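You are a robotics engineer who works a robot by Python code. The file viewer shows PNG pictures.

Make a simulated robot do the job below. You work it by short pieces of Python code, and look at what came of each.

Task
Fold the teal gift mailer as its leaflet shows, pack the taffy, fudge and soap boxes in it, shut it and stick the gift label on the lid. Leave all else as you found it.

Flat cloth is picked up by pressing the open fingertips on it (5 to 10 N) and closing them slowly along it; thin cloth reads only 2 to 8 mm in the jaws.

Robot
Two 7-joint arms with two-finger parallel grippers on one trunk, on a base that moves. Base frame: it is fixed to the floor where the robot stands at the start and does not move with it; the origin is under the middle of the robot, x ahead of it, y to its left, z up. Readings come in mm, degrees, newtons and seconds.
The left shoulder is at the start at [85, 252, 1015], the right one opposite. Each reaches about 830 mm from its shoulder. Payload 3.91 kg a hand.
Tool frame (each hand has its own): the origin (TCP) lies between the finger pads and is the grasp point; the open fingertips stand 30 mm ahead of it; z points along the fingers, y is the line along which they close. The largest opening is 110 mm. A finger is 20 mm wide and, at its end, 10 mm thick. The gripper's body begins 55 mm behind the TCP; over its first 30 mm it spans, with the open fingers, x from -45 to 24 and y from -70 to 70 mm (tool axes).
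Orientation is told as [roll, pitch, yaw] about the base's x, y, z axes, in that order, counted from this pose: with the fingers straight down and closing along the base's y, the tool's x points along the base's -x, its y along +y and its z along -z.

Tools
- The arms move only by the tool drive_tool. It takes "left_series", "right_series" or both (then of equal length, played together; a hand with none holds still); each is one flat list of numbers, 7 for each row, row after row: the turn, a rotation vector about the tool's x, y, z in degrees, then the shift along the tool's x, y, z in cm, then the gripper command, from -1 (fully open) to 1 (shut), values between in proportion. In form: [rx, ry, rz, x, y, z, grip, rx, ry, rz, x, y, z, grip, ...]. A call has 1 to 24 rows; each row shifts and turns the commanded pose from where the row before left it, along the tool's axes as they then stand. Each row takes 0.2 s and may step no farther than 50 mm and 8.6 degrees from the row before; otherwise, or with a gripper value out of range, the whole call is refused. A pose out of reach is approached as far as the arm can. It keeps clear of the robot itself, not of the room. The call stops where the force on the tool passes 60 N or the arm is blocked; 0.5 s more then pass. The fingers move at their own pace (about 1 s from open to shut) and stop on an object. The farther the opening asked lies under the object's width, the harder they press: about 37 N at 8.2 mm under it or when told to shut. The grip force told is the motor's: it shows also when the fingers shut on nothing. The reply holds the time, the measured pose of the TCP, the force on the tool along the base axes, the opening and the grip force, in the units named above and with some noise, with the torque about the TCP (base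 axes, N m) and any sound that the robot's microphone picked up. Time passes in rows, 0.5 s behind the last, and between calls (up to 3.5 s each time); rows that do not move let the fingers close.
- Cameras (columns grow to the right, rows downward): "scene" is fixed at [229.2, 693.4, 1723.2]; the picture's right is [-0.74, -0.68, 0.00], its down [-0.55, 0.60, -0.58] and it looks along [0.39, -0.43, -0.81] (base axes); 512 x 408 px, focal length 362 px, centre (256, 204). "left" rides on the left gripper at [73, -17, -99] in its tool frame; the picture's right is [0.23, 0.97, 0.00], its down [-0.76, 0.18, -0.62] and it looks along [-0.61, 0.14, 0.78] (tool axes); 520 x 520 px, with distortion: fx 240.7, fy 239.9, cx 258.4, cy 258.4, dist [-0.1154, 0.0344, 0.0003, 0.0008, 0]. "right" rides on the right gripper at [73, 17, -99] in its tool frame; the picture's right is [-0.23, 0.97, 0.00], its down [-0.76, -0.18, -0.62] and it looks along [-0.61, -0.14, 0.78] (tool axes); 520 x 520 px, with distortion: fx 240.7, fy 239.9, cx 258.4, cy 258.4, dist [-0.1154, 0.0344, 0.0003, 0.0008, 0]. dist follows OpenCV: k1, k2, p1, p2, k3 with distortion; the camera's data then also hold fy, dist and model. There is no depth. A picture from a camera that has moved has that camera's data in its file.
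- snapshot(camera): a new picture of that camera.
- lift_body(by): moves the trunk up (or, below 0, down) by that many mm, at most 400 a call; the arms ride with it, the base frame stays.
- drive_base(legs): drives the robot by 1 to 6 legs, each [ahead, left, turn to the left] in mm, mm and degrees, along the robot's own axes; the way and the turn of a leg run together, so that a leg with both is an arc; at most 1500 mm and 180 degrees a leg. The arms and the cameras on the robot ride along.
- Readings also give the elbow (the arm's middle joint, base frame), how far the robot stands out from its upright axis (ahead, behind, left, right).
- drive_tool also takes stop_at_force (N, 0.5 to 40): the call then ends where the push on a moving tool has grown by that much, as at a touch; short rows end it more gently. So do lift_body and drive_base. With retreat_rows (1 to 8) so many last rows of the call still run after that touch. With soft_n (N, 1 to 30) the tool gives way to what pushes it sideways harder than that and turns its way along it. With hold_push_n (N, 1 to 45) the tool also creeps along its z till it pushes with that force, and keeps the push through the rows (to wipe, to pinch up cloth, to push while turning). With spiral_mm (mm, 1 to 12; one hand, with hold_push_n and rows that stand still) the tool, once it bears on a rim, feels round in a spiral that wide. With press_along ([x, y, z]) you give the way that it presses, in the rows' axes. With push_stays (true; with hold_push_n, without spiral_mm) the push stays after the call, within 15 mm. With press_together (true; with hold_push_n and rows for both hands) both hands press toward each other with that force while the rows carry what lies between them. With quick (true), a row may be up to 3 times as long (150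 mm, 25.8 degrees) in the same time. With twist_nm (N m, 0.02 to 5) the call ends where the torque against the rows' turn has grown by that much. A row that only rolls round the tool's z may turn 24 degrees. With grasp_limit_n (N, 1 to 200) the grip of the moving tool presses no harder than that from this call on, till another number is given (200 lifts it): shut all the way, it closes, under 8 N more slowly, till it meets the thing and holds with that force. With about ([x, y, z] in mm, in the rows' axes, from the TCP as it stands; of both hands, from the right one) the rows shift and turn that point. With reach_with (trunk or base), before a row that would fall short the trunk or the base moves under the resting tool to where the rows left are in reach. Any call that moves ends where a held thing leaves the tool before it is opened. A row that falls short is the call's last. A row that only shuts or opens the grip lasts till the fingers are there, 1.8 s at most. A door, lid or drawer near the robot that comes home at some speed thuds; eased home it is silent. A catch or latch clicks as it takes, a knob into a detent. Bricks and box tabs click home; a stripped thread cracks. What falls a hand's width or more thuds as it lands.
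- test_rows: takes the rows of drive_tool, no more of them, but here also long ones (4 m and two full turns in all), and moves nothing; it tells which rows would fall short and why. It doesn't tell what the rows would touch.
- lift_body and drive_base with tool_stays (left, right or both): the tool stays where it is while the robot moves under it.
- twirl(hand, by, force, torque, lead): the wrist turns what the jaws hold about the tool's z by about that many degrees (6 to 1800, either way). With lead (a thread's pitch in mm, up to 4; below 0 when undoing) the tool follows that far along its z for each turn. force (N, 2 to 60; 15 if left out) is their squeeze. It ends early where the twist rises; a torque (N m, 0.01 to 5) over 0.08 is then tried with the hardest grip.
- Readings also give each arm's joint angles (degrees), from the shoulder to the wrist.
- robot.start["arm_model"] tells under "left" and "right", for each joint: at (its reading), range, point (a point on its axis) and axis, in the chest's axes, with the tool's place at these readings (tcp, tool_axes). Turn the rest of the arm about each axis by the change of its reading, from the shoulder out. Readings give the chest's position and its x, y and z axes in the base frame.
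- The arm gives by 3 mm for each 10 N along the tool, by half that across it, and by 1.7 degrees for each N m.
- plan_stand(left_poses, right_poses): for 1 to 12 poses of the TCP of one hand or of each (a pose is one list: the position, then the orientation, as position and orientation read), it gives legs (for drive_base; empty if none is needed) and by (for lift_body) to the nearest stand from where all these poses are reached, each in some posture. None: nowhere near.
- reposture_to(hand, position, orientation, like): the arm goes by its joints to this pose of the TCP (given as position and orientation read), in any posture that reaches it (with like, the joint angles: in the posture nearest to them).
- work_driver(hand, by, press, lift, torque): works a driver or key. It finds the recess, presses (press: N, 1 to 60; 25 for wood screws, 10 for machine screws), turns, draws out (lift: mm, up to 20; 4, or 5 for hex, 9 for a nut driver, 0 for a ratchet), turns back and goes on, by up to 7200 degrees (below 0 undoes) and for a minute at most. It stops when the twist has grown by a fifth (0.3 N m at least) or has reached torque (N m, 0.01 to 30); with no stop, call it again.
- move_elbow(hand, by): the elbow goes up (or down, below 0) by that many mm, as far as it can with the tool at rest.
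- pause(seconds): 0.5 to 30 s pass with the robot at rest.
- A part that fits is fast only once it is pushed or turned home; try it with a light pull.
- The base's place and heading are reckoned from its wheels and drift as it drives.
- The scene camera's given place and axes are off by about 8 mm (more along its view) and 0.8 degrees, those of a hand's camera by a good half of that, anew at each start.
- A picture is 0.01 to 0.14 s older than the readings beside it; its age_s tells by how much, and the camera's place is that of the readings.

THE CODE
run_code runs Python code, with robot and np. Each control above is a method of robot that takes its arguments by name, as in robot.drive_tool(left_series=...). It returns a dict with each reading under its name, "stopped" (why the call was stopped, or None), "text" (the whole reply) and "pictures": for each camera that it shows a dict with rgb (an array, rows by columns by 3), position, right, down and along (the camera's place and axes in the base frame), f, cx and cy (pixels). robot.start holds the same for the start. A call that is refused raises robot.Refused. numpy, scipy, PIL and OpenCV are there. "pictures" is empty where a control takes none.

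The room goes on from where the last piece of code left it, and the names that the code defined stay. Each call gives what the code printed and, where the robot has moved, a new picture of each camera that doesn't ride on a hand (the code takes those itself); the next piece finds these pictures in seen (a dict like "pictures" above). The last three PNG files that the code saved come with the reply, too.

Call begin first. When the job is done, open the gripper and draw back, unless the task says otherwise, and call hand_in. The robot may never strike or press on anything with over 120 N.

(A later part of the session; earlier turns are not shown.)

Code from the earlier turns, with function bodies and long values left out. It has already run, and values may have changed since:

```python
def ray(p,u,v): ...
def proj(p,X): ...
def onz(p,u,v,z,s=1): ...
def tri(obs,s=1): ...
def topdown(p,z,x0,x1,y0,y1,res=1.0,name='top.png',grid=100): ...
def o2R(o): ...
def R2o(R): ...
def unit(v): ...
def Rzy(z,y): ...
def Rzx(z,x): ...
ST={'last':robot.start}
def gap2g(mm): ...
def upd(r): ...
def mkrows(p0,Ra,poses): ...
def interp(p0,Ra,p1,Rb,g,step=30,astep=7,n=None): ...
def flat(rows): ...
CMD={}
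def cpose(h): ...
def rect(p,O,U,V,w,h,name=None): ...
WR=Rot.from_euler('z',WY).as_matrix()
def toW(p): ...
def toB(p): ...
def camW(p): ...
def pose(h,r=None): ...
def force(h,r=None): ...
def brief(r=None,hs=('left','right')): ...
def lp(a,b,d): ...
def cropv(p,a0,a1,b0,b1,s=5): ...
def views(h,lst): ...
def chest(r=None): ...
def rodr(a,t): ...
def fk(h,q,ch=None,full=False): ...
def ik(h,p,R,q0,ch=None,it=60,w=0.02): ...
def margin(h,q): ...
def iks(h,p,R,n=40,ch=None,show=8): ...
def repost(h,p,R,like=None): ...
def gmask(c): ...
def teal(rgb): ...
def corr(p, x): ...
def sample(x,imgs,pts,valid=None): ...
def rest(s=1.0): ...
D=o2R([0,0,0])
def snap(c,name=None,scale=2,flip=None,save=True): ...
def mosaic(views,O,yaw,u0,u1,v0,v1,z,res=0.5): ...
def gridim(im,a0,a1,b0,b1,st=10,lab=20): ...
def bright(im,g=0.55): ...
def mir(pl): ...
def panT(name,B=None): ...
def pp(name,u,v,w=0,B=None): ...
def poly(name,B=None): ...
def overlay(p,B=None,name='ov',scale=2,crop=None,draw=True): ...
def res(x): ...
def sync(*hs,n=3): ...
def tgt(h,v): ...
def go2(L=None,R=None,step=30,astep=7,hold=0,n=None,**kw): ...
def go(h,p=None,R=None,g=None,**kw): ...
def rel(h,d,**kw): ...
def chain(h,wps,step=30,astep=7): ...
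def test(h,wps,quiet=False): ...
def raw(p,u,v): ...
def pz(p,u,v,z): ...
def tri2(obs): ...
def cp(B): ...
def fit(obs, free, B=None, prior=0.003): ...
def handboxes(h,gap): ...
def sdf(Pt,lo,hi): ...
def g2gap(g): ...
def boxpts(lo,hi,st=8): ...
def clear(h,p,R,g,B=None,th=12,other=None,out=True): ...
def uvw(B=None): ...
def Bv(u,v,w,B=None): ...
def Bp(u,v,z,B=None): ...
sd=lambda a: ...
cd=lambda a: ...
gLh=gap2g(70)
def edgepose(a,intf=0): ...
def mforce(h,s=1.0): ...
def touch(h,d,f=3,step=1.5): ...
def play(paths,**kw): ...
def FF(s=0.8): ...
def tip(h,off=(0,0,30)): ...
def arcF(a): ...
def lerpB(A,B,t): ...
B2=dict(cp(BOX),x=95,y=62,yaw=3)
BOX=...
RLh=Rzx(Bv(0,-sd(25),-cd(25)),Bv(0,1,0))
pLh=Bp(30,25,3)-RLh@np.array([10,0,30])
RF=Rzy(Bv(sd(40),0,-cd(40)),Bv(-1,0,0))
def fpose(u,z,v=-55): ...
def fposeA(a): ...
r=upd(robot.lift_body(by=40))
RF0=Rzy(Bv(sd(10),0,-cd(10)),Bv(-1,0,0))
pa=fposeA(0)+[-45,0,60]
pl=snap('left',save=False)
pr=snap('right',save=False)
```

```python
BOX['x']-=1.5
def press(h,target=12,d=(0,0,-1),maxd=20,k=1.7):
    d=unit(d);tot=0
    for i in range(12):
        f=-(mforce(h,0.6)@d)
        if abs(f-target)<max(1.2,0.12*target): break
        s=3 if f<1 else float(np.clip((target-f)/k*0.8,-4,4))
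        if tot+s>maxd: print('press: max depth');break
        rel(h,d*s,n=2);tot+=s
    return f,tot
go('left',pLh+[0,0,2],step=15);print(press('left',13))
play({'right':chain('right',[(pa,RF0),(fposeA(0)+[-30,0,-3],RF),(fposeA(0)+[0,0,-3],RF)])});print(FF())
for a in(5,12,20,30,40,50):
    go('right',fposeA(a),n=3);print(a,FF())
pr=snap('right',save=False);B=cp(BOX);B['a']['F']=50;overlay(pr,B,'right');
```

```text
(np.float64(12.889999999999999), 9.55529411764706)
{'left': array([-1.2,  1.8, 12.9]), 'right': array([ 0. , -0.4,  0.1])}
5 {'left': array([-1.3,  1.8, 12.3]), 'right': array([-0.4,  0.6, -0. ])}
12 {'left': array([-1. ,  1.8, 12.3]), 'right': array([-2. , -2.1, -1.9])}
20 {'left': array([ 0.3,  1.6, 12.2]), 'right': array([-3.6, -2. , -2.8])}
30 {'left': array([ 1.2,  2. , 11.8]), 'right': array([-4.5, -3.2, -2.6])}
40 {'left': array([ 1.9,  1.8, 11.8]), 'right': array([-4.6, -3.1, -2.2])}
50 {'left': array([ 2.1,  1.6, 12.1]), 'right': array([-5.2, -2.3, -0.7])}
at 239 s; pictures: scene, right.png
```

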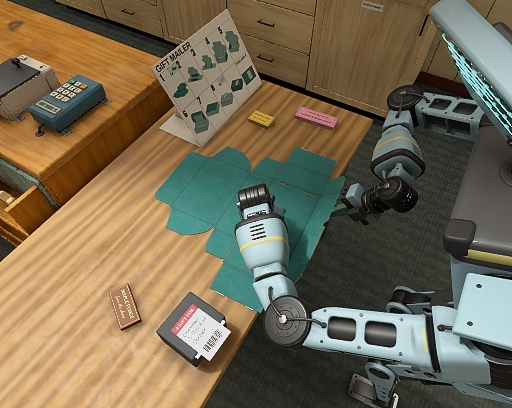

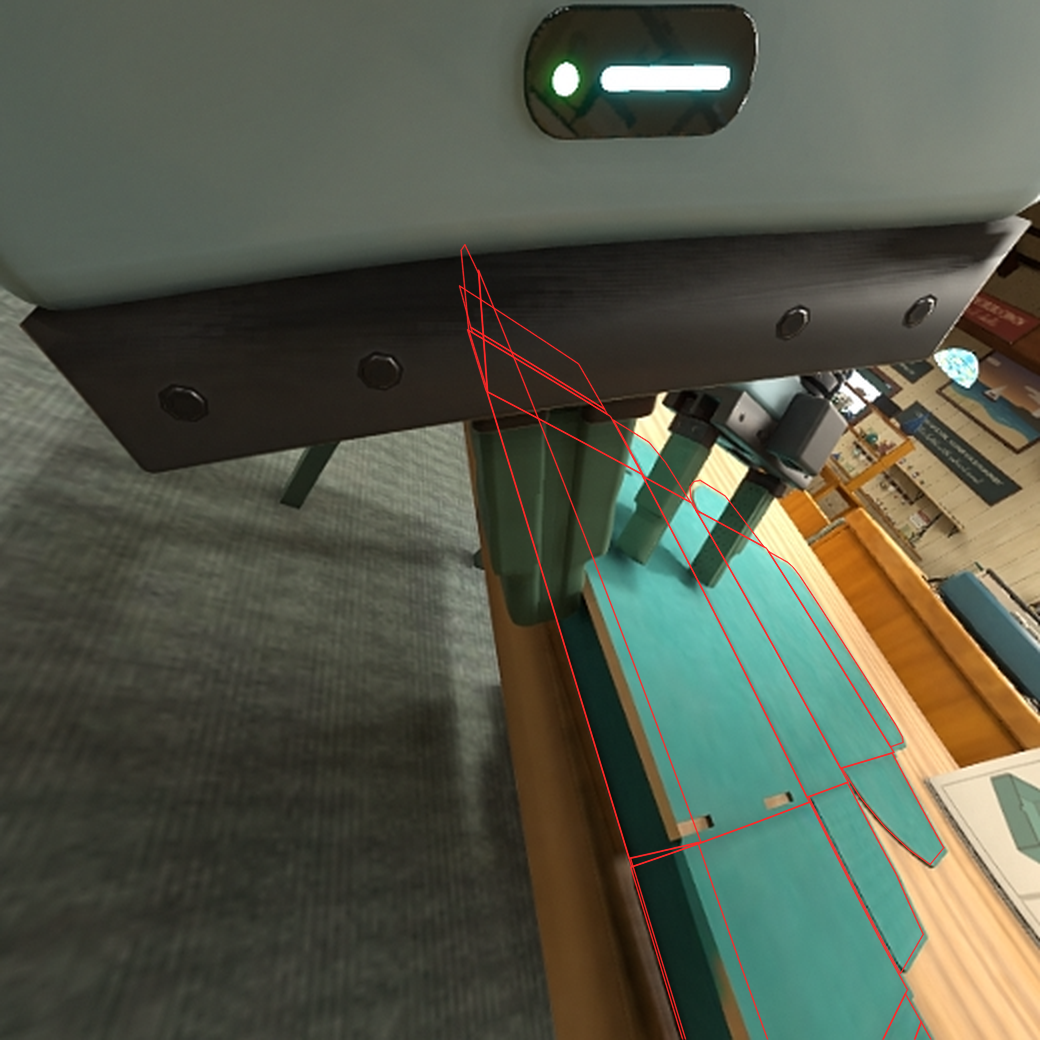

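```python
for a in(60,70,80,90):
    go('right',fposeA(a),n=3);print(a,FF())
for a in(85,80,70,60,50,40):
    go('right',fposeA(a),n=2);f=FF();print(a,f)
    if np.linalg.norm(f['right'])<0.6: break
rel('right',Bv(-20,0,20),hold=2)
pr=snap('right',save=False);B=cp(BOX);B['a']['F']=60;overlay(pr,B,'right');
```

```text
60 {'left': array([ 2.2,  1.7, 11.6]), 'right': array([-6. , -2.3,  0.5])}
70 {'left': array([ 2.1,  1.5, 11.6]), 'right': array([-5. , -2.6, -0.2])}
80 {'left': array([ 2.4,  1.6, 12. ]), 'right': array([-5. , -2. ,  2.4])}
90 {'left': array([ 1.9,  1. , 11.7]), 'right': array([-4. , -0.2,  1.4])}
85 {'left': array([ 1.8,  1.3, 11.7]), 'right': array([-2.8,  0.1,  0.7])}
80 {'left': array([ 1.5,  1.2, 11.9]), 'right': array([-2.1,  1.1,  0.9])}
70 {'left': array([ 1.1,  1.6, 12. ]), 'right': array([-0.9, -0.3, -1.2])}
60 {'left': array([ 1.3,  1.4, 12.2]), 'right': array([-0.2, -0. ,  0.2])}
at 253 s; pictures: scene, right.png
```

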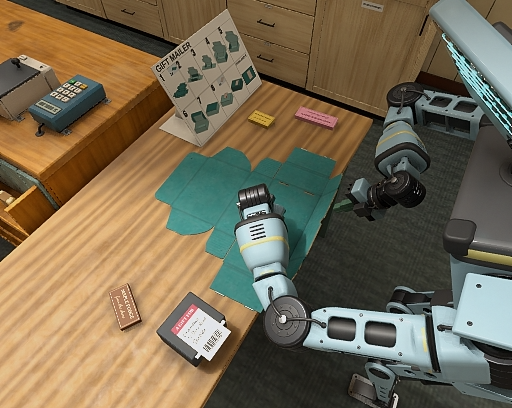

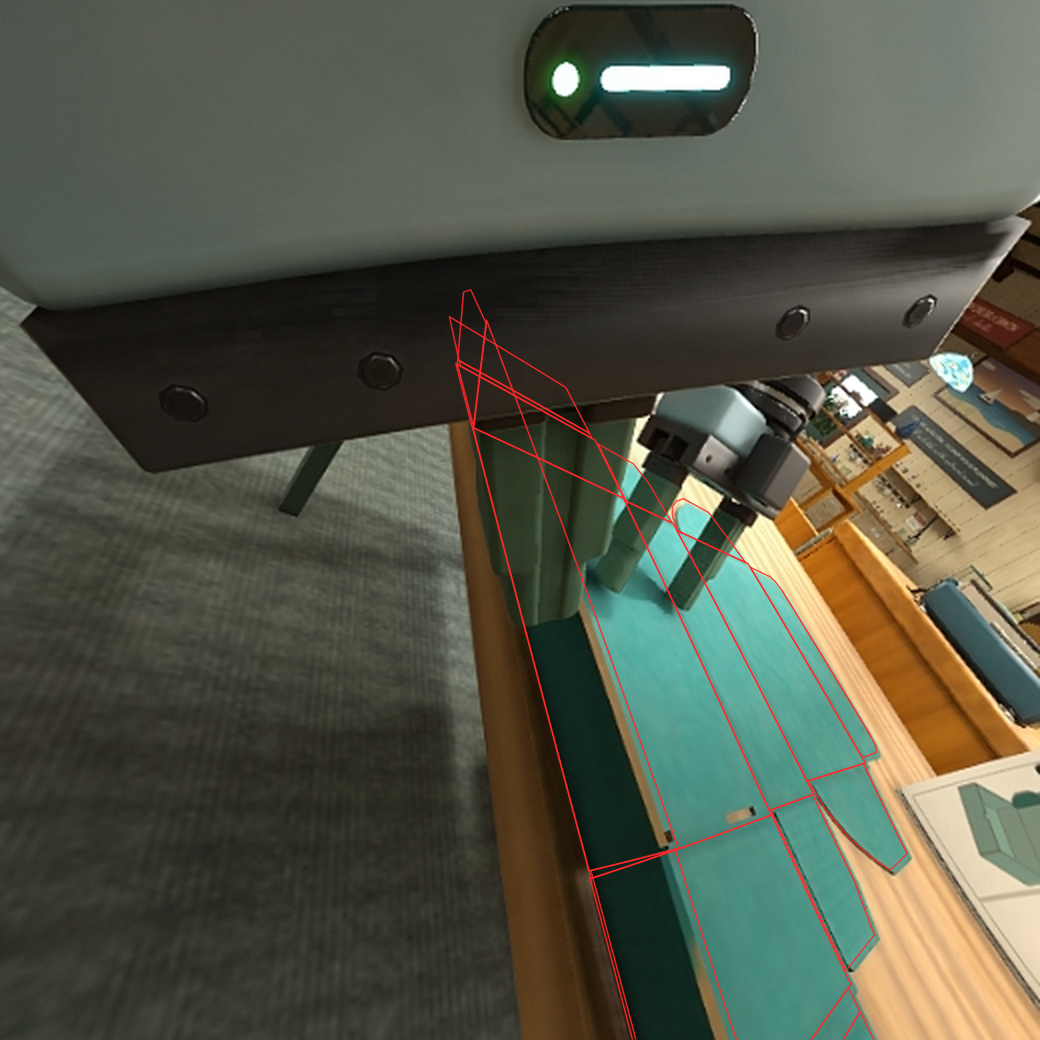

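```python
BOX=fit([(pr,'F',-160.5,-126,664,847,0)],['F'],B)
def ikpath(h,poses,dch=(0,0,0),q0=None,verbose=True):
    c,C=chest();ch=(c+np.array(dch,float),C);q=np.array(ST['last'][h+'_joint angles'] if q0 is None else q0,float);p0,Ra=fk(h,q,ch);out=[]
    for w in poses:
        for p,R,_ in interp(p0,Ra,w[0],w[1],0,60,15): q,e=ik(h,p,R,q,ch)
        p0,Ra=np.array(w[0],float),w[1];out.append((q,e))
        if verbose: print('  ',h[0],np.round(q).astype(int),'err %.0f'%e,'margin %d'%margin(h,q).min(),'elbow',np.round(fk(h,q,ch,True)[2][3]))
    return out
def pinchF(B,v=70,r=38):
    R,t=panT('F',B);Rt=Rzy(R@[1,0,0],R@[0,0,1]);return pp('F',-82-r,v,0,B)-Rt@np.array([0,0,30]),Rt
def backpose(a,B=None):
    t=np.clip((a-22)/60,0,1);r=150+(95-150)*t
    z=unit((1-t)*np.array([0.35,0.92,-0.12])+t*np.array([-0.28,0.76,-0.58]));n=np.array([-sd(a),0,cd(a)])
    R=uvw(B)@Rzx(z,n);c=Bp(82+r*cd(a)+1.5*sd(a),-103,1.5+r*sd(a)-1.5*cd(a),B)
    nw=uvw(B)@n;cs=np.array([[x,y,30] for x in(-10,10) for y in(-10,10)])@R.T
    return c-R@np.array([0,0,30])-nw*((cs-R@np.array([0,0,30]))@nw).max(),R
RH2=Rzx(Bv(sd(30),0,-cd(30)),Bv(-1,0,0));pH2=Bp(-25,-10,3)-RH2@np.array([10,0,30]);gH2=gap2g(90)
for a in(22,35,50,70,90,105,122):
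    B=cp(BOX);B['a']['B']=a;B['a']['lid']=5;print(a);clear('right',*backpose(a),1,B,other=(pH2,RH2,gH2))
clear('left',pH2,RH2,gH2,B)
p_,R_=pinchF(BOX);print(p_,R2o(R_),R_[:,0]);clear('left',p_,R_,gap2g(30))
for dx in(110,):
    ikpath('right',[([50,-200,950],D)]+[backpose(a) for a in(22,35,50,70,90,122)],(dx,0,0))
    Bl=cp(BOX);Bl['pitch']=-25;Bl['z']+=80+35
    ikpath('left',[pinchF(BOX),pinchF(Bl),(pH2,RH2)],(dx,0,0))
```

```text
{'F': 57.5} res [-0.8 -2.4]
22
r {'f+/lid': 1.5, 'f-/lid': -0.1, 'body/eBR': -17.8, 'f+/wR': -7.9, 'f-/wR': -8.1, 'body/wR': 0.7, 'body/table': -9.1, 'wrist/table': 6.1, 'wrist/soap': 18.1}
35
r {'f+/lid': -0.7, 'f-/lid': -1.7, 'body/eBR': -4.6, 'f+/wR': -7.5, 'f-/wR': -8.2, 'body/wR': -0.9}
50
r {'f+/lid': -0.8, 'f-/lid': -0.9, 'f+/wR': -8.1, 'f-/wR': -8.2, 'body/wR': -18.9}
70
r {'f+/lid': 2.5, 'f-/lid': 1.7, 'f+/wR': 2.6, 'f-/wR': 1.6, 'body/wR': -10.1, 'wrist/wR': 8.0}
90
r {'f-/B': 8.9, 'f+/lid': 1.9, 'f-/lid': 1.2, 'f+/wR': 6.0, 'f-/wR': 3.0, 'cam/wR': 1.3}
105
r {'f-/B': 8.9, 'f+/lid': 1.8, 'f-/lid': 1.4, 'f+/wR': 6.6, 'f-/wR': 3.2, 'cam/wR': 5.5}
122
r {'f-/B': 8.2, 'f+/lid': 2.0, 'f-/lid': 1.4, 'f+/wR': 6.4, 'f-/wR': 3.3}
l {'f+/floor': 0.3, 'f-/floor': 0.3, 'cam/F': 7.9, 'wrist/lid': 10.4, 'wrist/tuck': -0.9, 'f+/table': 3.0, 'f-/table': 3.0}
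[-34.8 123.1 858.9] [ 32.5   0.  -85.6] [-0.1  1.   0. ]
l {}
   r [  82   56  -53  128   81 -108   65] err 0 margin 7 elbow [ -99. -455. 1052.]
   r [ 69  16 -29  48 116 -63  66] err 0 margin 38 elbow [ -42. -269.  932.]
   r [ 70  20 -33  56 111 -68  60] err 0 margin 43 elbow [ -39. -292.  943.]
   r [ 74  23 -37  61 107 -77  49] err 0 margin 38 elbow [ -31. -306.  961.]
   r [ 79  23 -41  64 104 -89  34] err 0 margin 25 elbow [ -17. -307.  983.]
   r [ 79  25 -43  69 103 -95  23] err 0 margin 20 elbow [ -19. -313.  984.]
   r [ 70  30 -40  85 103 -92  -1] err 0 margin 22 elbow [ -56. -343.  956.]
   l [  94   18 -105  140   33 -112   33] err 0 margin 3 elbow [  14.  385. 1021.]
   l [ 130  -20 -129  141   56 -110   82] err 15 margin 3 elbow [  14.  176. 1211.]
   l [ 109    7 -112  115   47  -87  121] err 0 margin 28 elbow [  45.  322. 1101.]
at 253 s; pictures: none, as the robot has not moved
```

```python
rel('left',[0,0,18],n=3)
gLh=gap2g(54);pLh=Bp(42,25,3)-RLh@np.array([10,0,30])
go('left',pLh+[0,0,8],RLh,gLh,hold=2);go('left',pLh+[0,0,0],n=2);print(press('left',14))
B=cp(BOX);B['a']['F']=124;clear('left',pLh,RLh,gLh,B);clear('right',fposeA(124),RF,1,B,other=(pLh,RLh,gLh))
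go('right',fposeA(52),n=3)
play({'right':[(fposeA(a),RF,1) for a in np.arange(56,101,4)]});print(FF())
for a in(110,121):
    go('right',fposeA(a),n=3);print(a,FF())
pr=snap('right',save=False);B['a']['F']=121;overlay(pr,B,'a')
play({'right':[(fposeA(a),RF,1) for a in np.arange(116,70,-5)]});rel('right',Bv(-5,-30,25),hold=4)
pr=snap('right',save=False);B['a']['F']=90;overlay(pr,B,'right');
```

```text
(np.float64(14.709999999999999), 8.585882352941177)
l {'f+/floor': 0.5, 'f-/floor': 0.5, 'body/F': 11.1, 'f+/B': 1.9, 'f+/table': 3.0, 'f-/table': 3.0}
r {'f+/F': 3.0, 'f-/F': 0.3}
{'left': array([-0.6,  3.1, 13.2]), 'right': array([-3.6,  0.9,  1.6])}
110 {'left': array([-0.4,  3.5, 13.2]), 'right': array([-2.5,  0.2,  3.6])}
121 {'left': array([-0.2,  3.7, 13.4]), 'right': array([-2.2, -0.7,  4.4])}
at 271 s; pictures: scene, a.png, right.png
```

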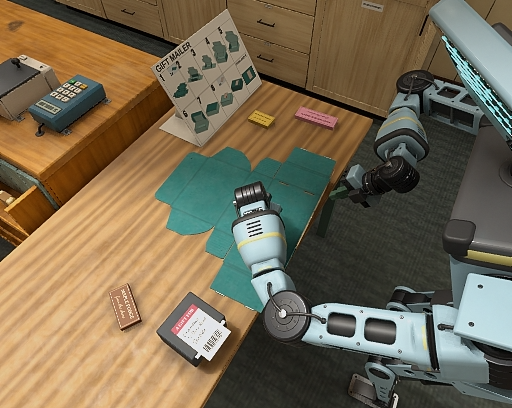

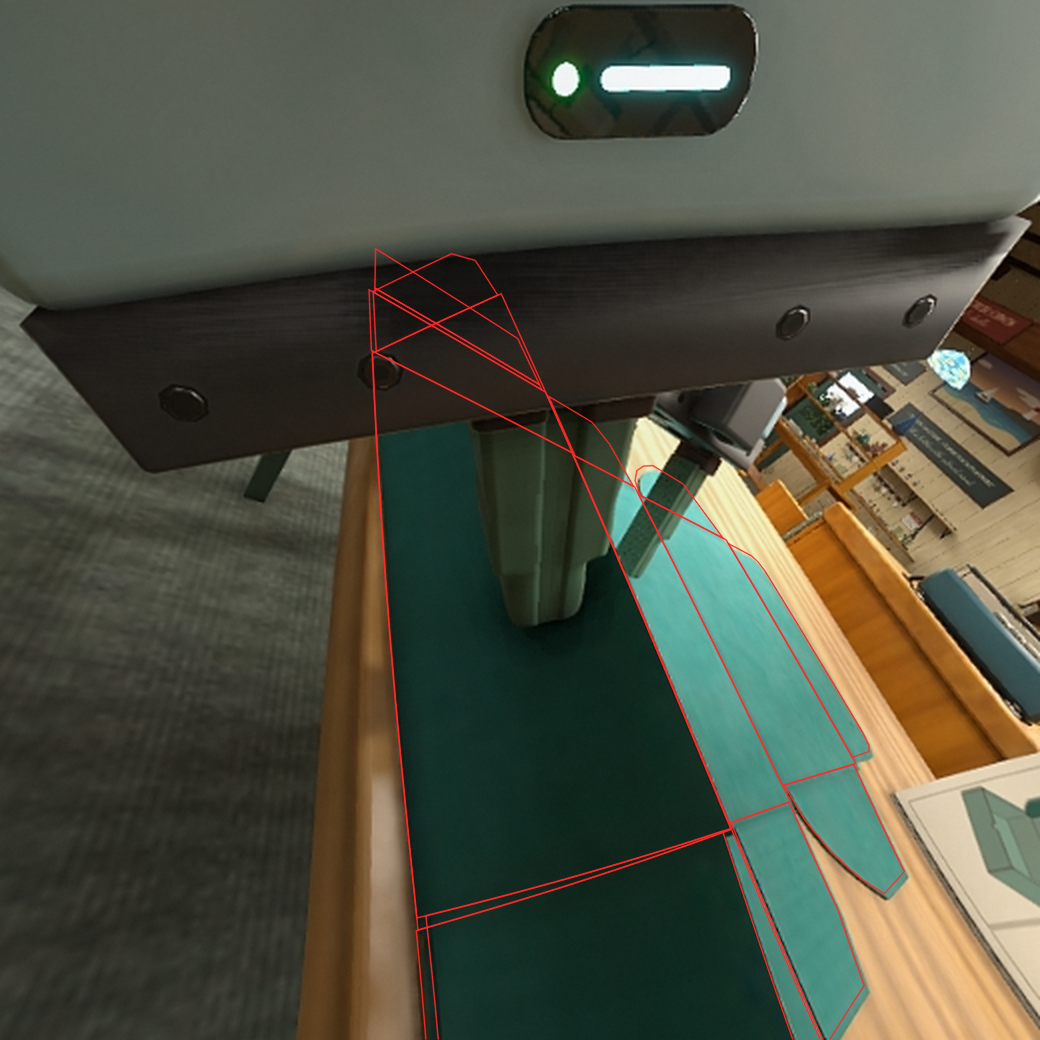

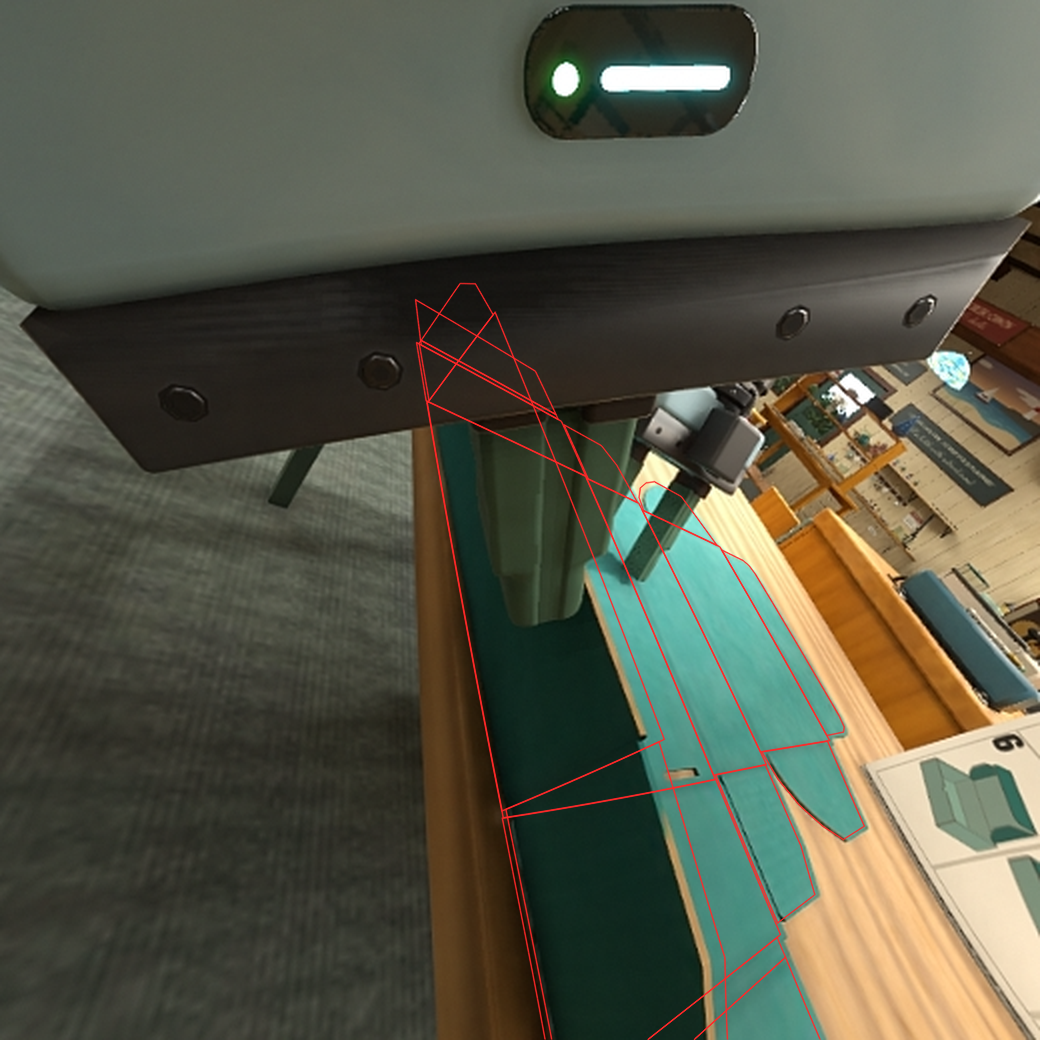

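```python
print(fit([(pr,'F',-160.5,-126,642,738,0),(pr,'eFR',-142,-202.5,709,982,0)],['F'],B)['a'])
go('right',fposeA(78),n=3)
play({'right':[(fposeA(a),RF,1) for a in list(np.arange(83,128,5))+[128,128]]});print(FF())
play({'right':[(fposeA(a),RF,1) for a in np.arange(123,75,-5)]});rel('right',Bv(-5,-30,25),hold=4)
pr=snap('right',save=False);B['a']['F']=90;overlay(pr,B,'right');
```

```text
{'F': 161.6} res [-10.3 -18.5   2.9 -11.9]
{'F': 161.56795117453376}
{'left': array([-0.3,  3.4, 13.3]), 'right': array([-2.1, -0.8,  4.2])}
at 279 s; pictures: scene, right.png
```

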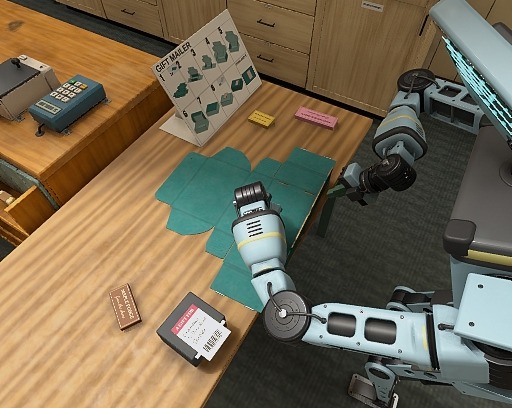

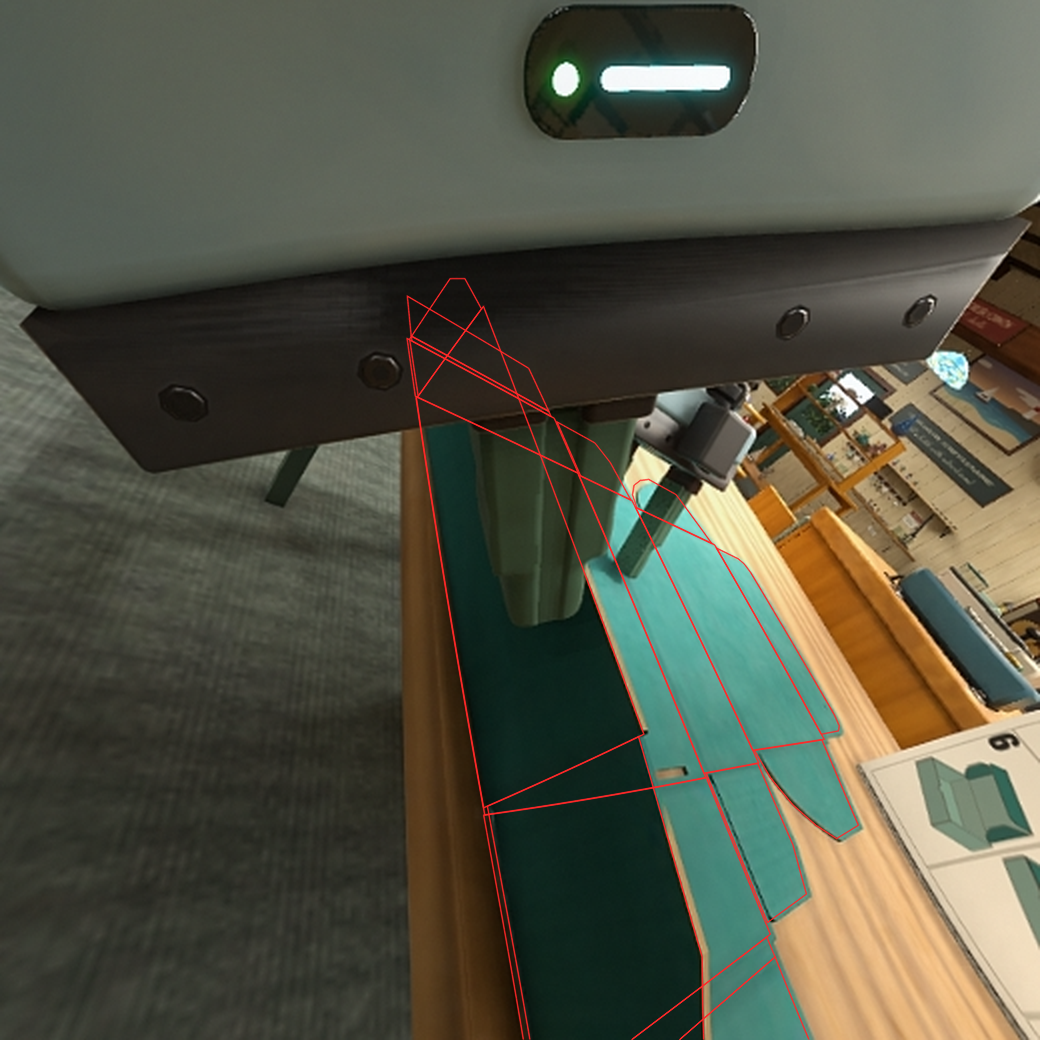

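```python
BOX['a']['F']=90.
rel('left',[0,0,20],n=3);rel('left',[0,40,110])
rel('right',[0,-40,40]);go('right',[20,-220,960],D)
def wingpose(a,B=None,r=168,ins=35):
    t=np.clip(a/80,0,1)
    z=unit((1-t)*np.array([0.35,0.81,-0.47])+t*np.array([0.12,0.87,-0.47]));n=np.array([-sd(a),0,cd(a)])
    Rb=Rzx(z,[0,0,1]);m=unit(n-z*(n@z));off=10*(abs(m@Rb[:,0])+abs(m@Rb[:,1]))+1.5
    c=np.array([82+r*cd(a),-187,1.5+r*sd(a)])-m*off+z*ins
    R=uvw(B)@Rb;return Bp(*c,B)-R@np.array([0,0,30]),R
gH=gap2g(54);pH=Bp(-2,10,3)-RLh@np.array([10,0,30])
for a in(13,22,35,50,70,88):
    B=cp(BOX);B['a']['B']=a;print(a,wingpose(a)[0]);clear('right',*wingpose(a),1,B,other=(pH,RLh,gH))
clear('left',pH,RLh,gH,B)
Bl=cp(BOX);Bl['pitch']=-28;Bl['z']+=82*sd(28)+15;Bl['x']-=82*(1-cd(28))
for dx in(120,):
    ikpath('right',[([150,-200,950],wingpose(13)[1])]+[wingpose(a) for a in(13,35,50,70,90,122,140)],(dx,0,0))
    ikpath('left',[pinchF(BOX,40),pinchF(Bl,40),(pH,RLh)],(dx,0,0))
```

```text
13 [ 350.9 -107.8  825.3]
r {'f+/wR': 2.3, 'f-/wR': -2.4, 'f+/table': 2.3, 'f-/table': 2.3, 'body/table': 11.6, 'body/soap': 18.3}
22 [ 345.8 -109.1  850.3]
r {'f+/wR': 4.1, 'f-/wR': -1.6}
35 [ 331.8 -110.4  885. ]
r {'f+/wR': 5.8, 'f-/wR': -1.6}
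50 [ 305.4 -110.9  920.5]
r {'f+/wR': 7.0, 'f-/wR': -2.5}
70 [ 255.6 -111.6  954.2]
r {'f+/wR': 8.1, 'f-/wR': -3.7}
88 [ 202.9 -113.3  967.4]
r {'f+/wR': 9.9, 'f-/wR': -3.5}
l {'f+/floor': 0.6, 'f-/floor': 0.6, 'body/F': 8.5, 'f+/table': 3.0, 'f-/table': 3.0}
   r [ 69  72 -54 109 129 -45 114] err 0 margin 35 elbow [-170. -503. 1070.]
   r [ 83  23 -58  39 122 -60  92] err 0 margin 36 elbow [   7. -300.  994.]
   r [ 85  31 -59  54 121 -62 101] err 0 margin 42 elbow [  -3. -340. 1012.]
   r [ 86  36 -59  65 121 -63 107] err 0 margin 42 elbow [ -16. -369. 1022.]
   r [ 85  44 -59  80 122 -62 113] err 0 margin 42 elbow [ -41. -407. 1031.]
   r [ 82  52 -58  96 123 -59 117] err 0 margin 41 elbow [ -75. -442. 1037.]
   r [ 73  65 -58 115 122 -49 119] err 0 margin 29 elbow [-136. -483. 1047.]
   r [ 66  69 -59 121 121 -42 115] err 0 margin 23 elbow [-165. -496. 1049.]
   l [  90   21  -83  123   69 -100   12] err 0 margin 14 elbow [  19.  401. 1015.]
   l [  95   13 -100  137   43 -112   34] err 0 margin 3 elbow [  35.  356. 1028.]
   l [ 91  30 -86 112  69 -64  -6] err 0 margin 32 elbow [   1.  454. 1023.]
at 285 s; pictures: scene
```

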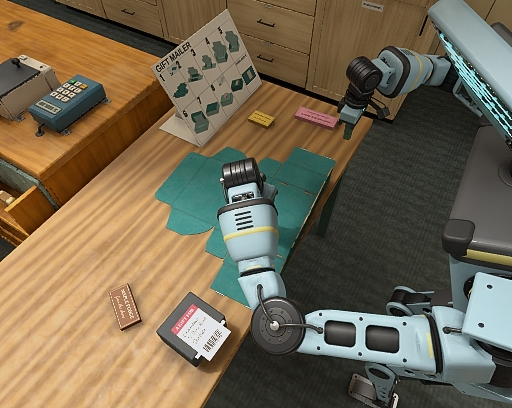

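```python
go('left',[20,120,980],pinchF(BOX,40)[1],gap2g(40))
r=upd(robot.drive_base(legs=[[110,0,0]]));print(r['robot x, y, heading'],chest()[0]);sync()
p_,R_=pinchF(BOX,40)
test('left',[(p_+[0,0,80],R_),(p_,R_),pinchF(Bl,40)])
pw,Rw=wingpose(14)
test('right',[([150,-220,950],Rw),(pw-Rw[:,2]*70,Rw),(pw,Rw)]+[wingpose(a) for a in(35,70,90,140)])
go('left',p_+[0,0,70],R_,hold=2)
pl=snap('left',save=False);overlay(pl,None,'left');brief()
```

```text
[164.7, 94.7, 12.4] [-302.1   58.9 1157.2]
left every row is in reach
right every row is in reach
L p [  3.8  95.2 937.6] o [  0.3   0.3 -85.7] F [-0.1  0.2 -0.3] gap 40.1 gf 0.1 q [104  20 -82 123  82 -99  15]
R p [ 129.6 -220.   959. ] o [ 0.2  0.1 -0.1] F [-0.2 -0.2  0.2] gap 0.0 gf 27.0 q [ 100   55  -69  111   84 -100   54]
at 292 s; pictures: scene, left.png
```

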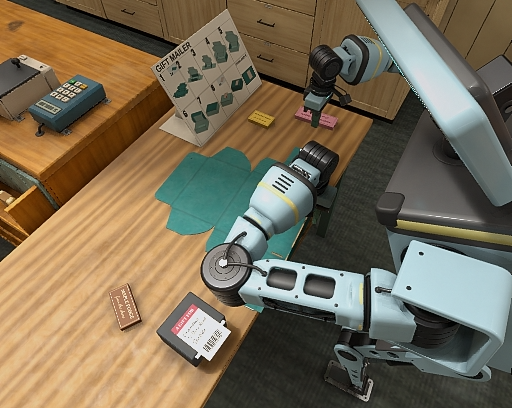

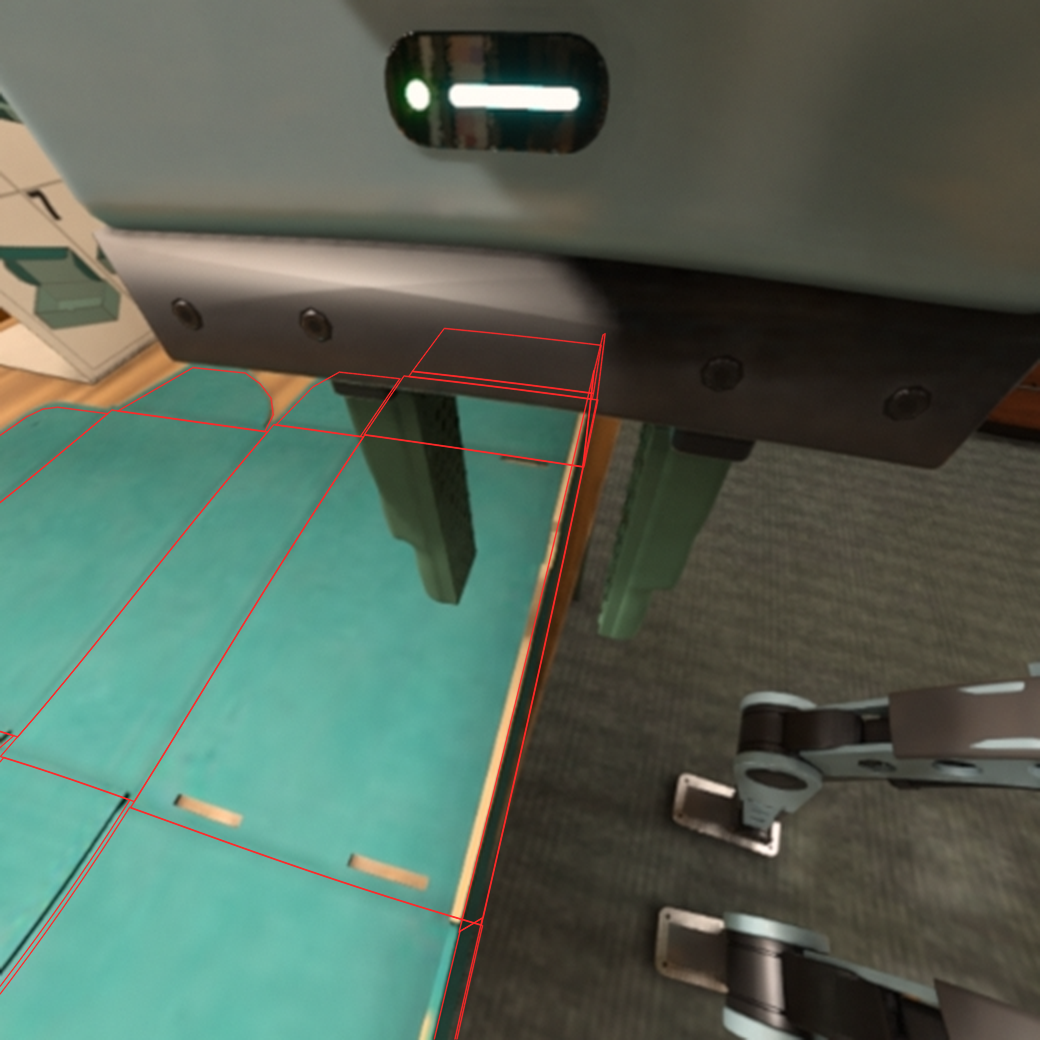

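```python
BOX['x']+=1.2;Bl['x']+=1.2
p_,R_=pinchF(BOX,40)
play({'right':chain('right',[([200,-220,950],Rw),(pw-Rw[:,2]*75,Rw)])})
go('left',p_,R_,step=15,hold=1);go('left',g=1,hold=5,grasp_limit_n=25);brief();print(FF())
def tiltB(t):
    C=cp(BOX);C['pitch']=-28*t;C['z']+=82*sd(28*t)+10*t;d=Bv(-82*(1-cd(28*t)),0,0);C['x']+=d[0];C['y']+=d[1];return C
play({'left':[(*pinchF(tiltB(t),40),1) for t in np.linspace(0,1,13)[1:]]});rest(1);print(FF());brief()
pr=snap('right')
```

```text
L p [  5.6  96.9 868.5] o [  0.3   0.3 -85.8] F [ 0.4 -0.6 -0.3] gap 2.7 gf 22.6 q [ 97  21 -89 120  72 -94  12]
R p [ 330.4 -171.7  863.8] o [   0.5   62.  -105.7] F [ 0.2 -0.4  0.3] gap 0.0 gf 27.4 q [ 84  31 -56  44 124 -66  93]
{'left': array([-0.2, -0.1,  0.2]), 'right': array([-0.4, -0.2, -0.3])}
{'left': array([-0.1, -0. , -0.8]), 'right': array([-0.1, -0.1,  0. ])}
L p [-27.   93.3 870.3] o [ 27.9   0.2 -85.5] F [-0.9  0.2 -0.6] gap 2.7 gf 23.4 q [ 104   12 -106  135   47 -103   38]
R p [ 330.4 -171.8  863.8] o [   0.3   61.8 -105.7] F [ 0.6  0.3 -0.2] gap 0.0 gf 27.3 q [ 84  32 -56  44 124 -66  94]
at 307 s; pictures: scene, right.png
```

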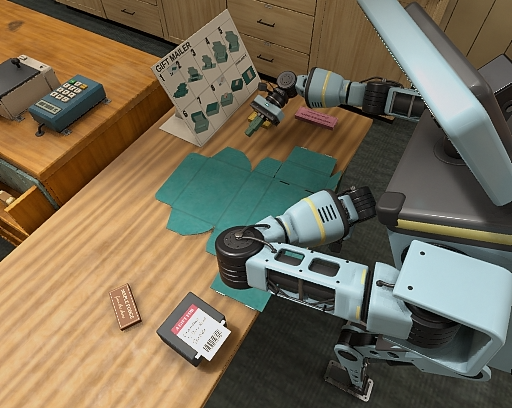

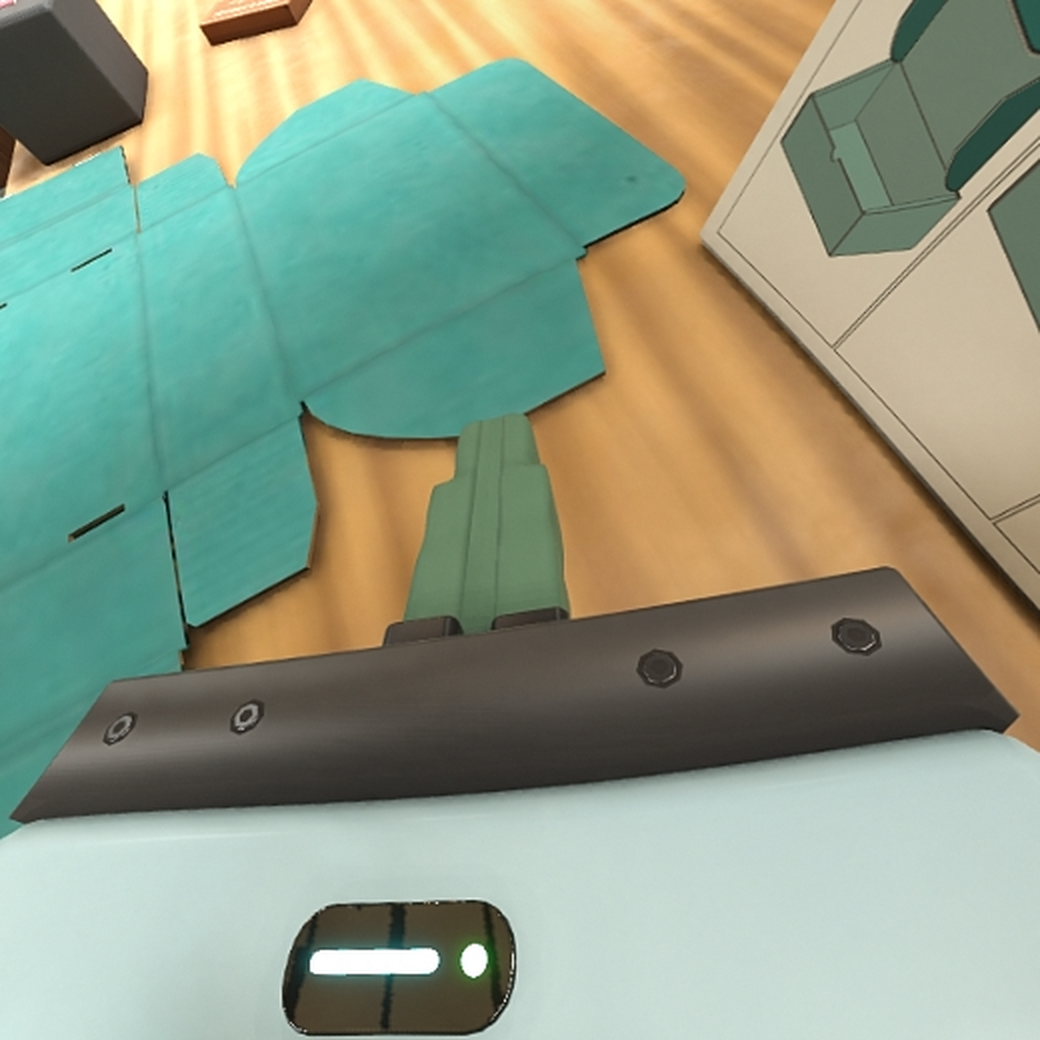

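```python
B=tiltB(0.5);B['roll']=0
obs=[(pr,'floor',60,-122,124,509),(pr,'floor',27,-122,68,538),(pr,'floor',60,122,111,251),(pr,'floor',27,122,72,268),(pr,'floor',83.5,-127,165,493),(pr,'wR',289,-187,605,372),(pr,'wR',163,-117,303,403),(pr,'wL',289,187,359,79),(pr,'IL',75.5,291,122,146),(pr,'eBR',142,-202.5,309,567),(pr,'lid',321,-117,584,255)]
B=fit(obs,['x','y','z','pitch','roll','yaw','B','lid'],B,prior=0.05)
print(pp('wR',250,-187,0,B),pp('tuck',395,0,0,B),pp('floor',82,0,0,B),pp('floor',-82,0,0,B));overlay(pr,B,'right');print(ST['last']['left_moment'])
```

```text
{'x': 87.7, 'y': 61.2, 'z': 810.8, 'pitch': 3.3, 'roll': 0.3, 'yaw': 4.3, 'B': 0.3, 'lid': 2.7} res [ 0.4 -0.9  0.2 -0.1 -0.1 -0.4 -0.8  1.   0.6  0.  -0.7  0.5  0.3 -0.3  0.9  0.7 -0.6  0.  -0.8  0.8  0.7 -1.1]
[ 350.6 -106.7  800.7] [481.3  90.5 800.9] [169.3  67.3 806.1] [  6.   55.1 815.5]
[-0.01, 0.06, -0.04]
at 307 s; pictures: right.png
```

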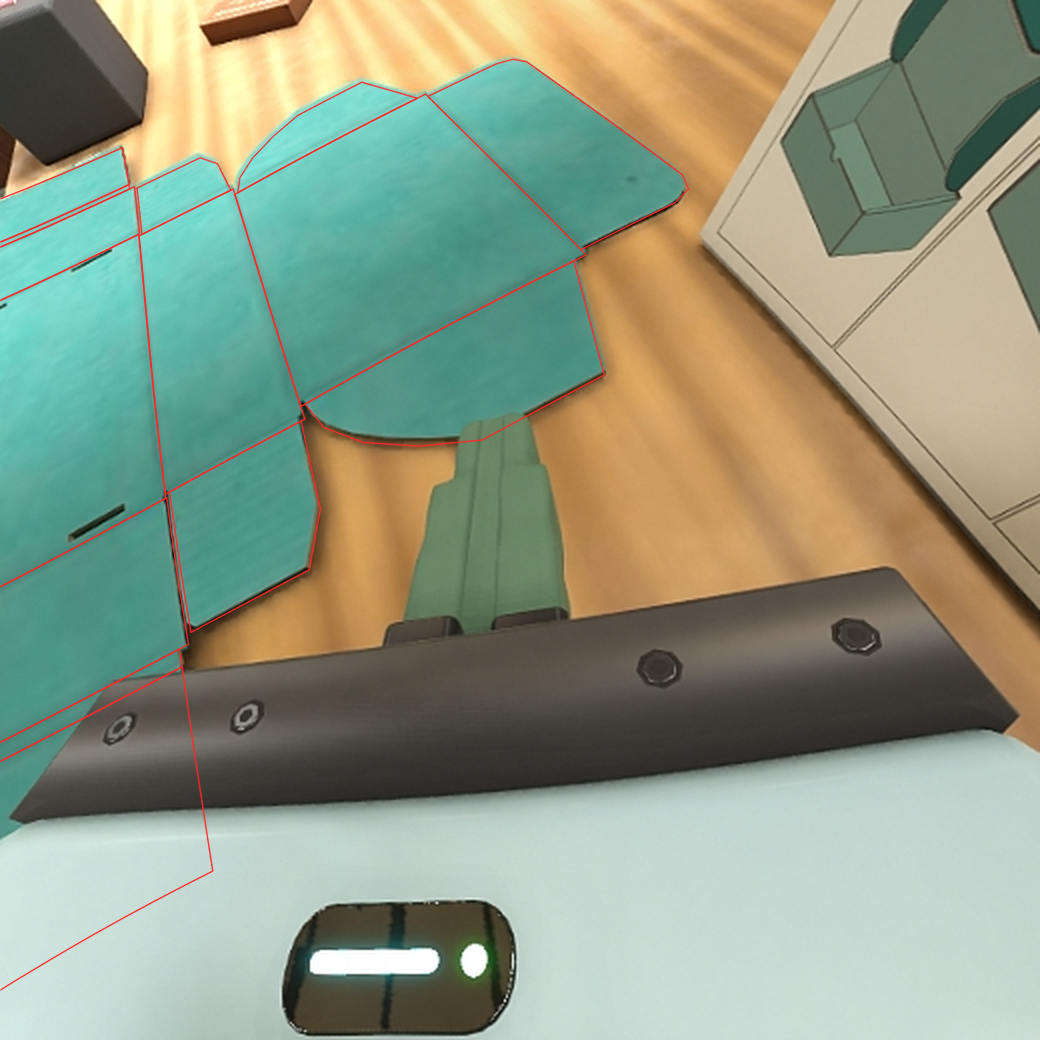

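```python
def rollB(t):
    C=cp(BOX);C['roll']=-9*t;C['z']+=10+36*t;return C
play({'left':[(*pinchF(tiltB(t),40),1) for t in np.linspace(1,0.1,8)]+[(*pinchF(rollB(t),40),1) for t in np.linspace(0,1,10)]});rest(1);print(FF());brief()
pr=snap('right',save=False);B=rollB(1);B['pitch']=3;overlay(pr,B,'right');
```

```text
{'left': array([ 0. ,  0. , -0.4]), 'right': array([-0.2, -0.3,  0.1])}
L p [  4.2 105.9 907.4] o [ -0.1  -8.8 -85.6] F [ 0.4  0.2 -0.6] gap 2.7 gf 23.5 q [104  28 -89 127  77 -84  12]
R p [ 330.4 -171.8  863.8] o [   0.3   61.9 -105.7] F [-0.7  0.5  0.3] gap 0.0 gf 27.3 q [ 85  32 -56  44 123 -66  94]
at 313 s; pictures: scene, right.png
```

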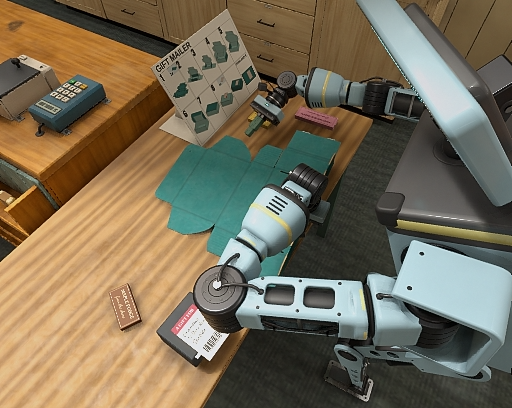

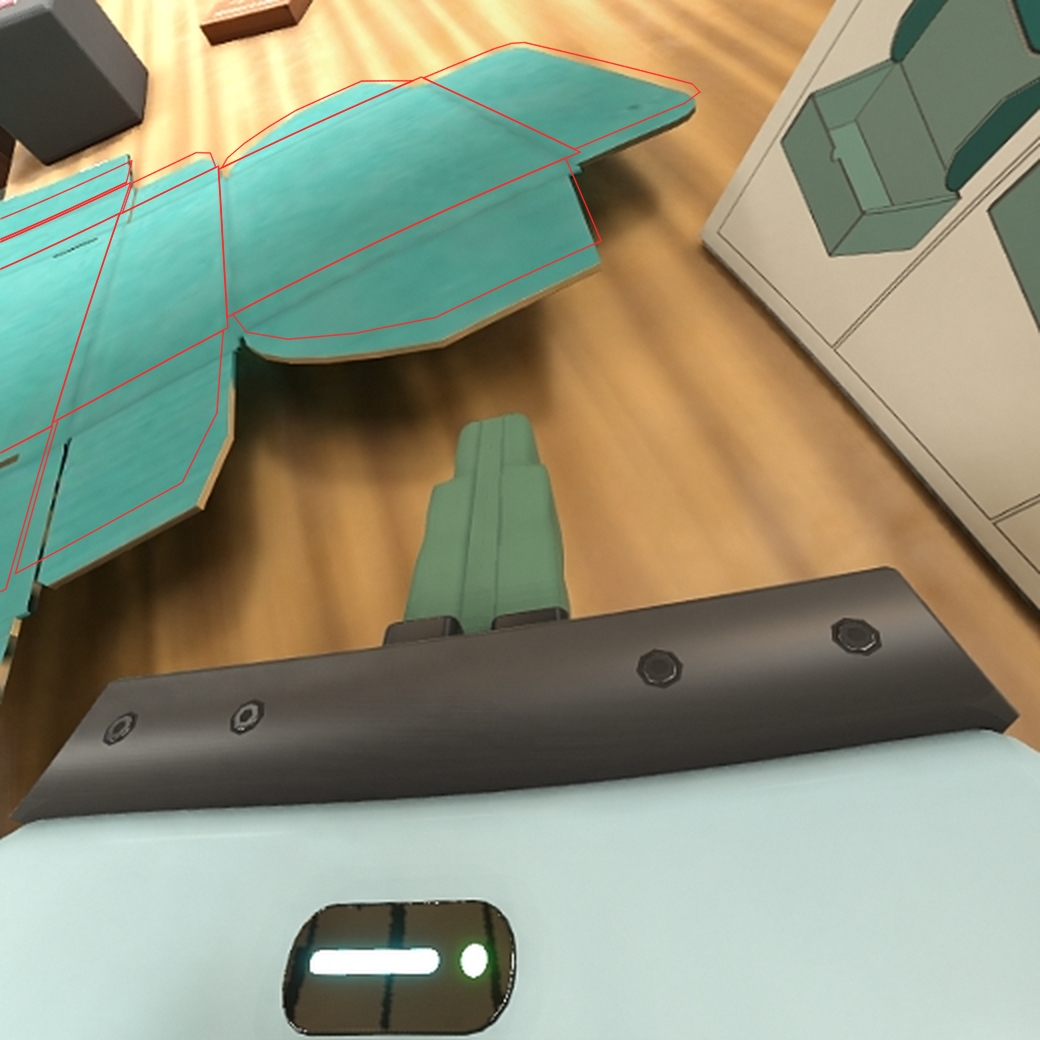

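```python
obs=[(pr,'floor',60,-122,17,458),(pr,'floor',60,122,97,241),(pr,'floor',27,122,53,258),(pr,'floor',83.5,-127,68,439),(pr,'wR',289,-187,599,262),(pr,'wR',163,-117,241,339),(pr,'wL',289,187,358,82),(pr,'IL',75.5,291,129,154),(pr,'eBR',142,-202.5,200,505),(pr,'lid',321,-117,579,165)]
B=fit(obs,['x','y','z','pitch','roll','yaw','B','lid'],B,prior=0.05);print(pp('wR',250,-187,0,B))
hz=unit(Rw[:,2]*[1,1,0]);mid=pw-hz*58+[0,0,16]
clear('right',mid,Rw,1,B);c1=clear('right',pw-hz*25+[0,0,3],Rw,1,B);c2=clear('right',pw,Rw,1,B)
if min([v for k,v in {**c1,**c2}.items() if 'wR' in k]+[9])>1:
    play({'right':chain('right',[(mid,),(pw-hz*25+[0,0,3],),(pw,)],step=10)});print(FF())
    play({'left':[(*pinchF(rollB(t),40),1) for t in np.linspace(1,0,10)]});rest(1);print(FF());brief()
pr=snap('right')
```

```text
{'x': 88.0, 'y': 60.0, 'z': 838.3, 'pitch': 0.2, 'roll': -8.0, 'yaw': 4.6, 'B': -4.6, 'lid': 3.7} res [ 1.7  0.1 -2.1 -2.6 -0.2  0.1 -0.9 -0.7 -0.3  0.5  0.5 -1.4  1.  -0.6  0.6  3.4 -0.1  1.4 -0.4 -0.3]
[ 352.  -105.5  855.7]
r {'body/soap': 5.7}
r {'f+/table': 8.1, 'f-/table': 8.1, 'body/soap': 9.7}
r {'f-/wR': 11.2, 'f+/table': 5.1, 'f-/table': 5.1}
{'left': array([ 0.1,  0.1, -0.4]), 'right': array([ 0.1,  0. , -0.3])}
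{'left': array([-0. ,  1.1,  0. ]), 'right': array([ 0.3, -1.2, -1.1])}
L p [  6.1  96.4 879.3] o [  0.    0.  -85.7] F [-0.8  1.2 -0.6] gap 2.7 gf 22.8 q [104  21 -93 120  76 -89  14]
R p [ 349.2 -108.   828.1] o [   0.3   61.9 -105.7] F [-0.2 -0.5 -1.2] gap 0.0 gf 26.5 q [ 86  20 -56  31 121 -64  89]
at 320 s; pictures: scene, right.png
```

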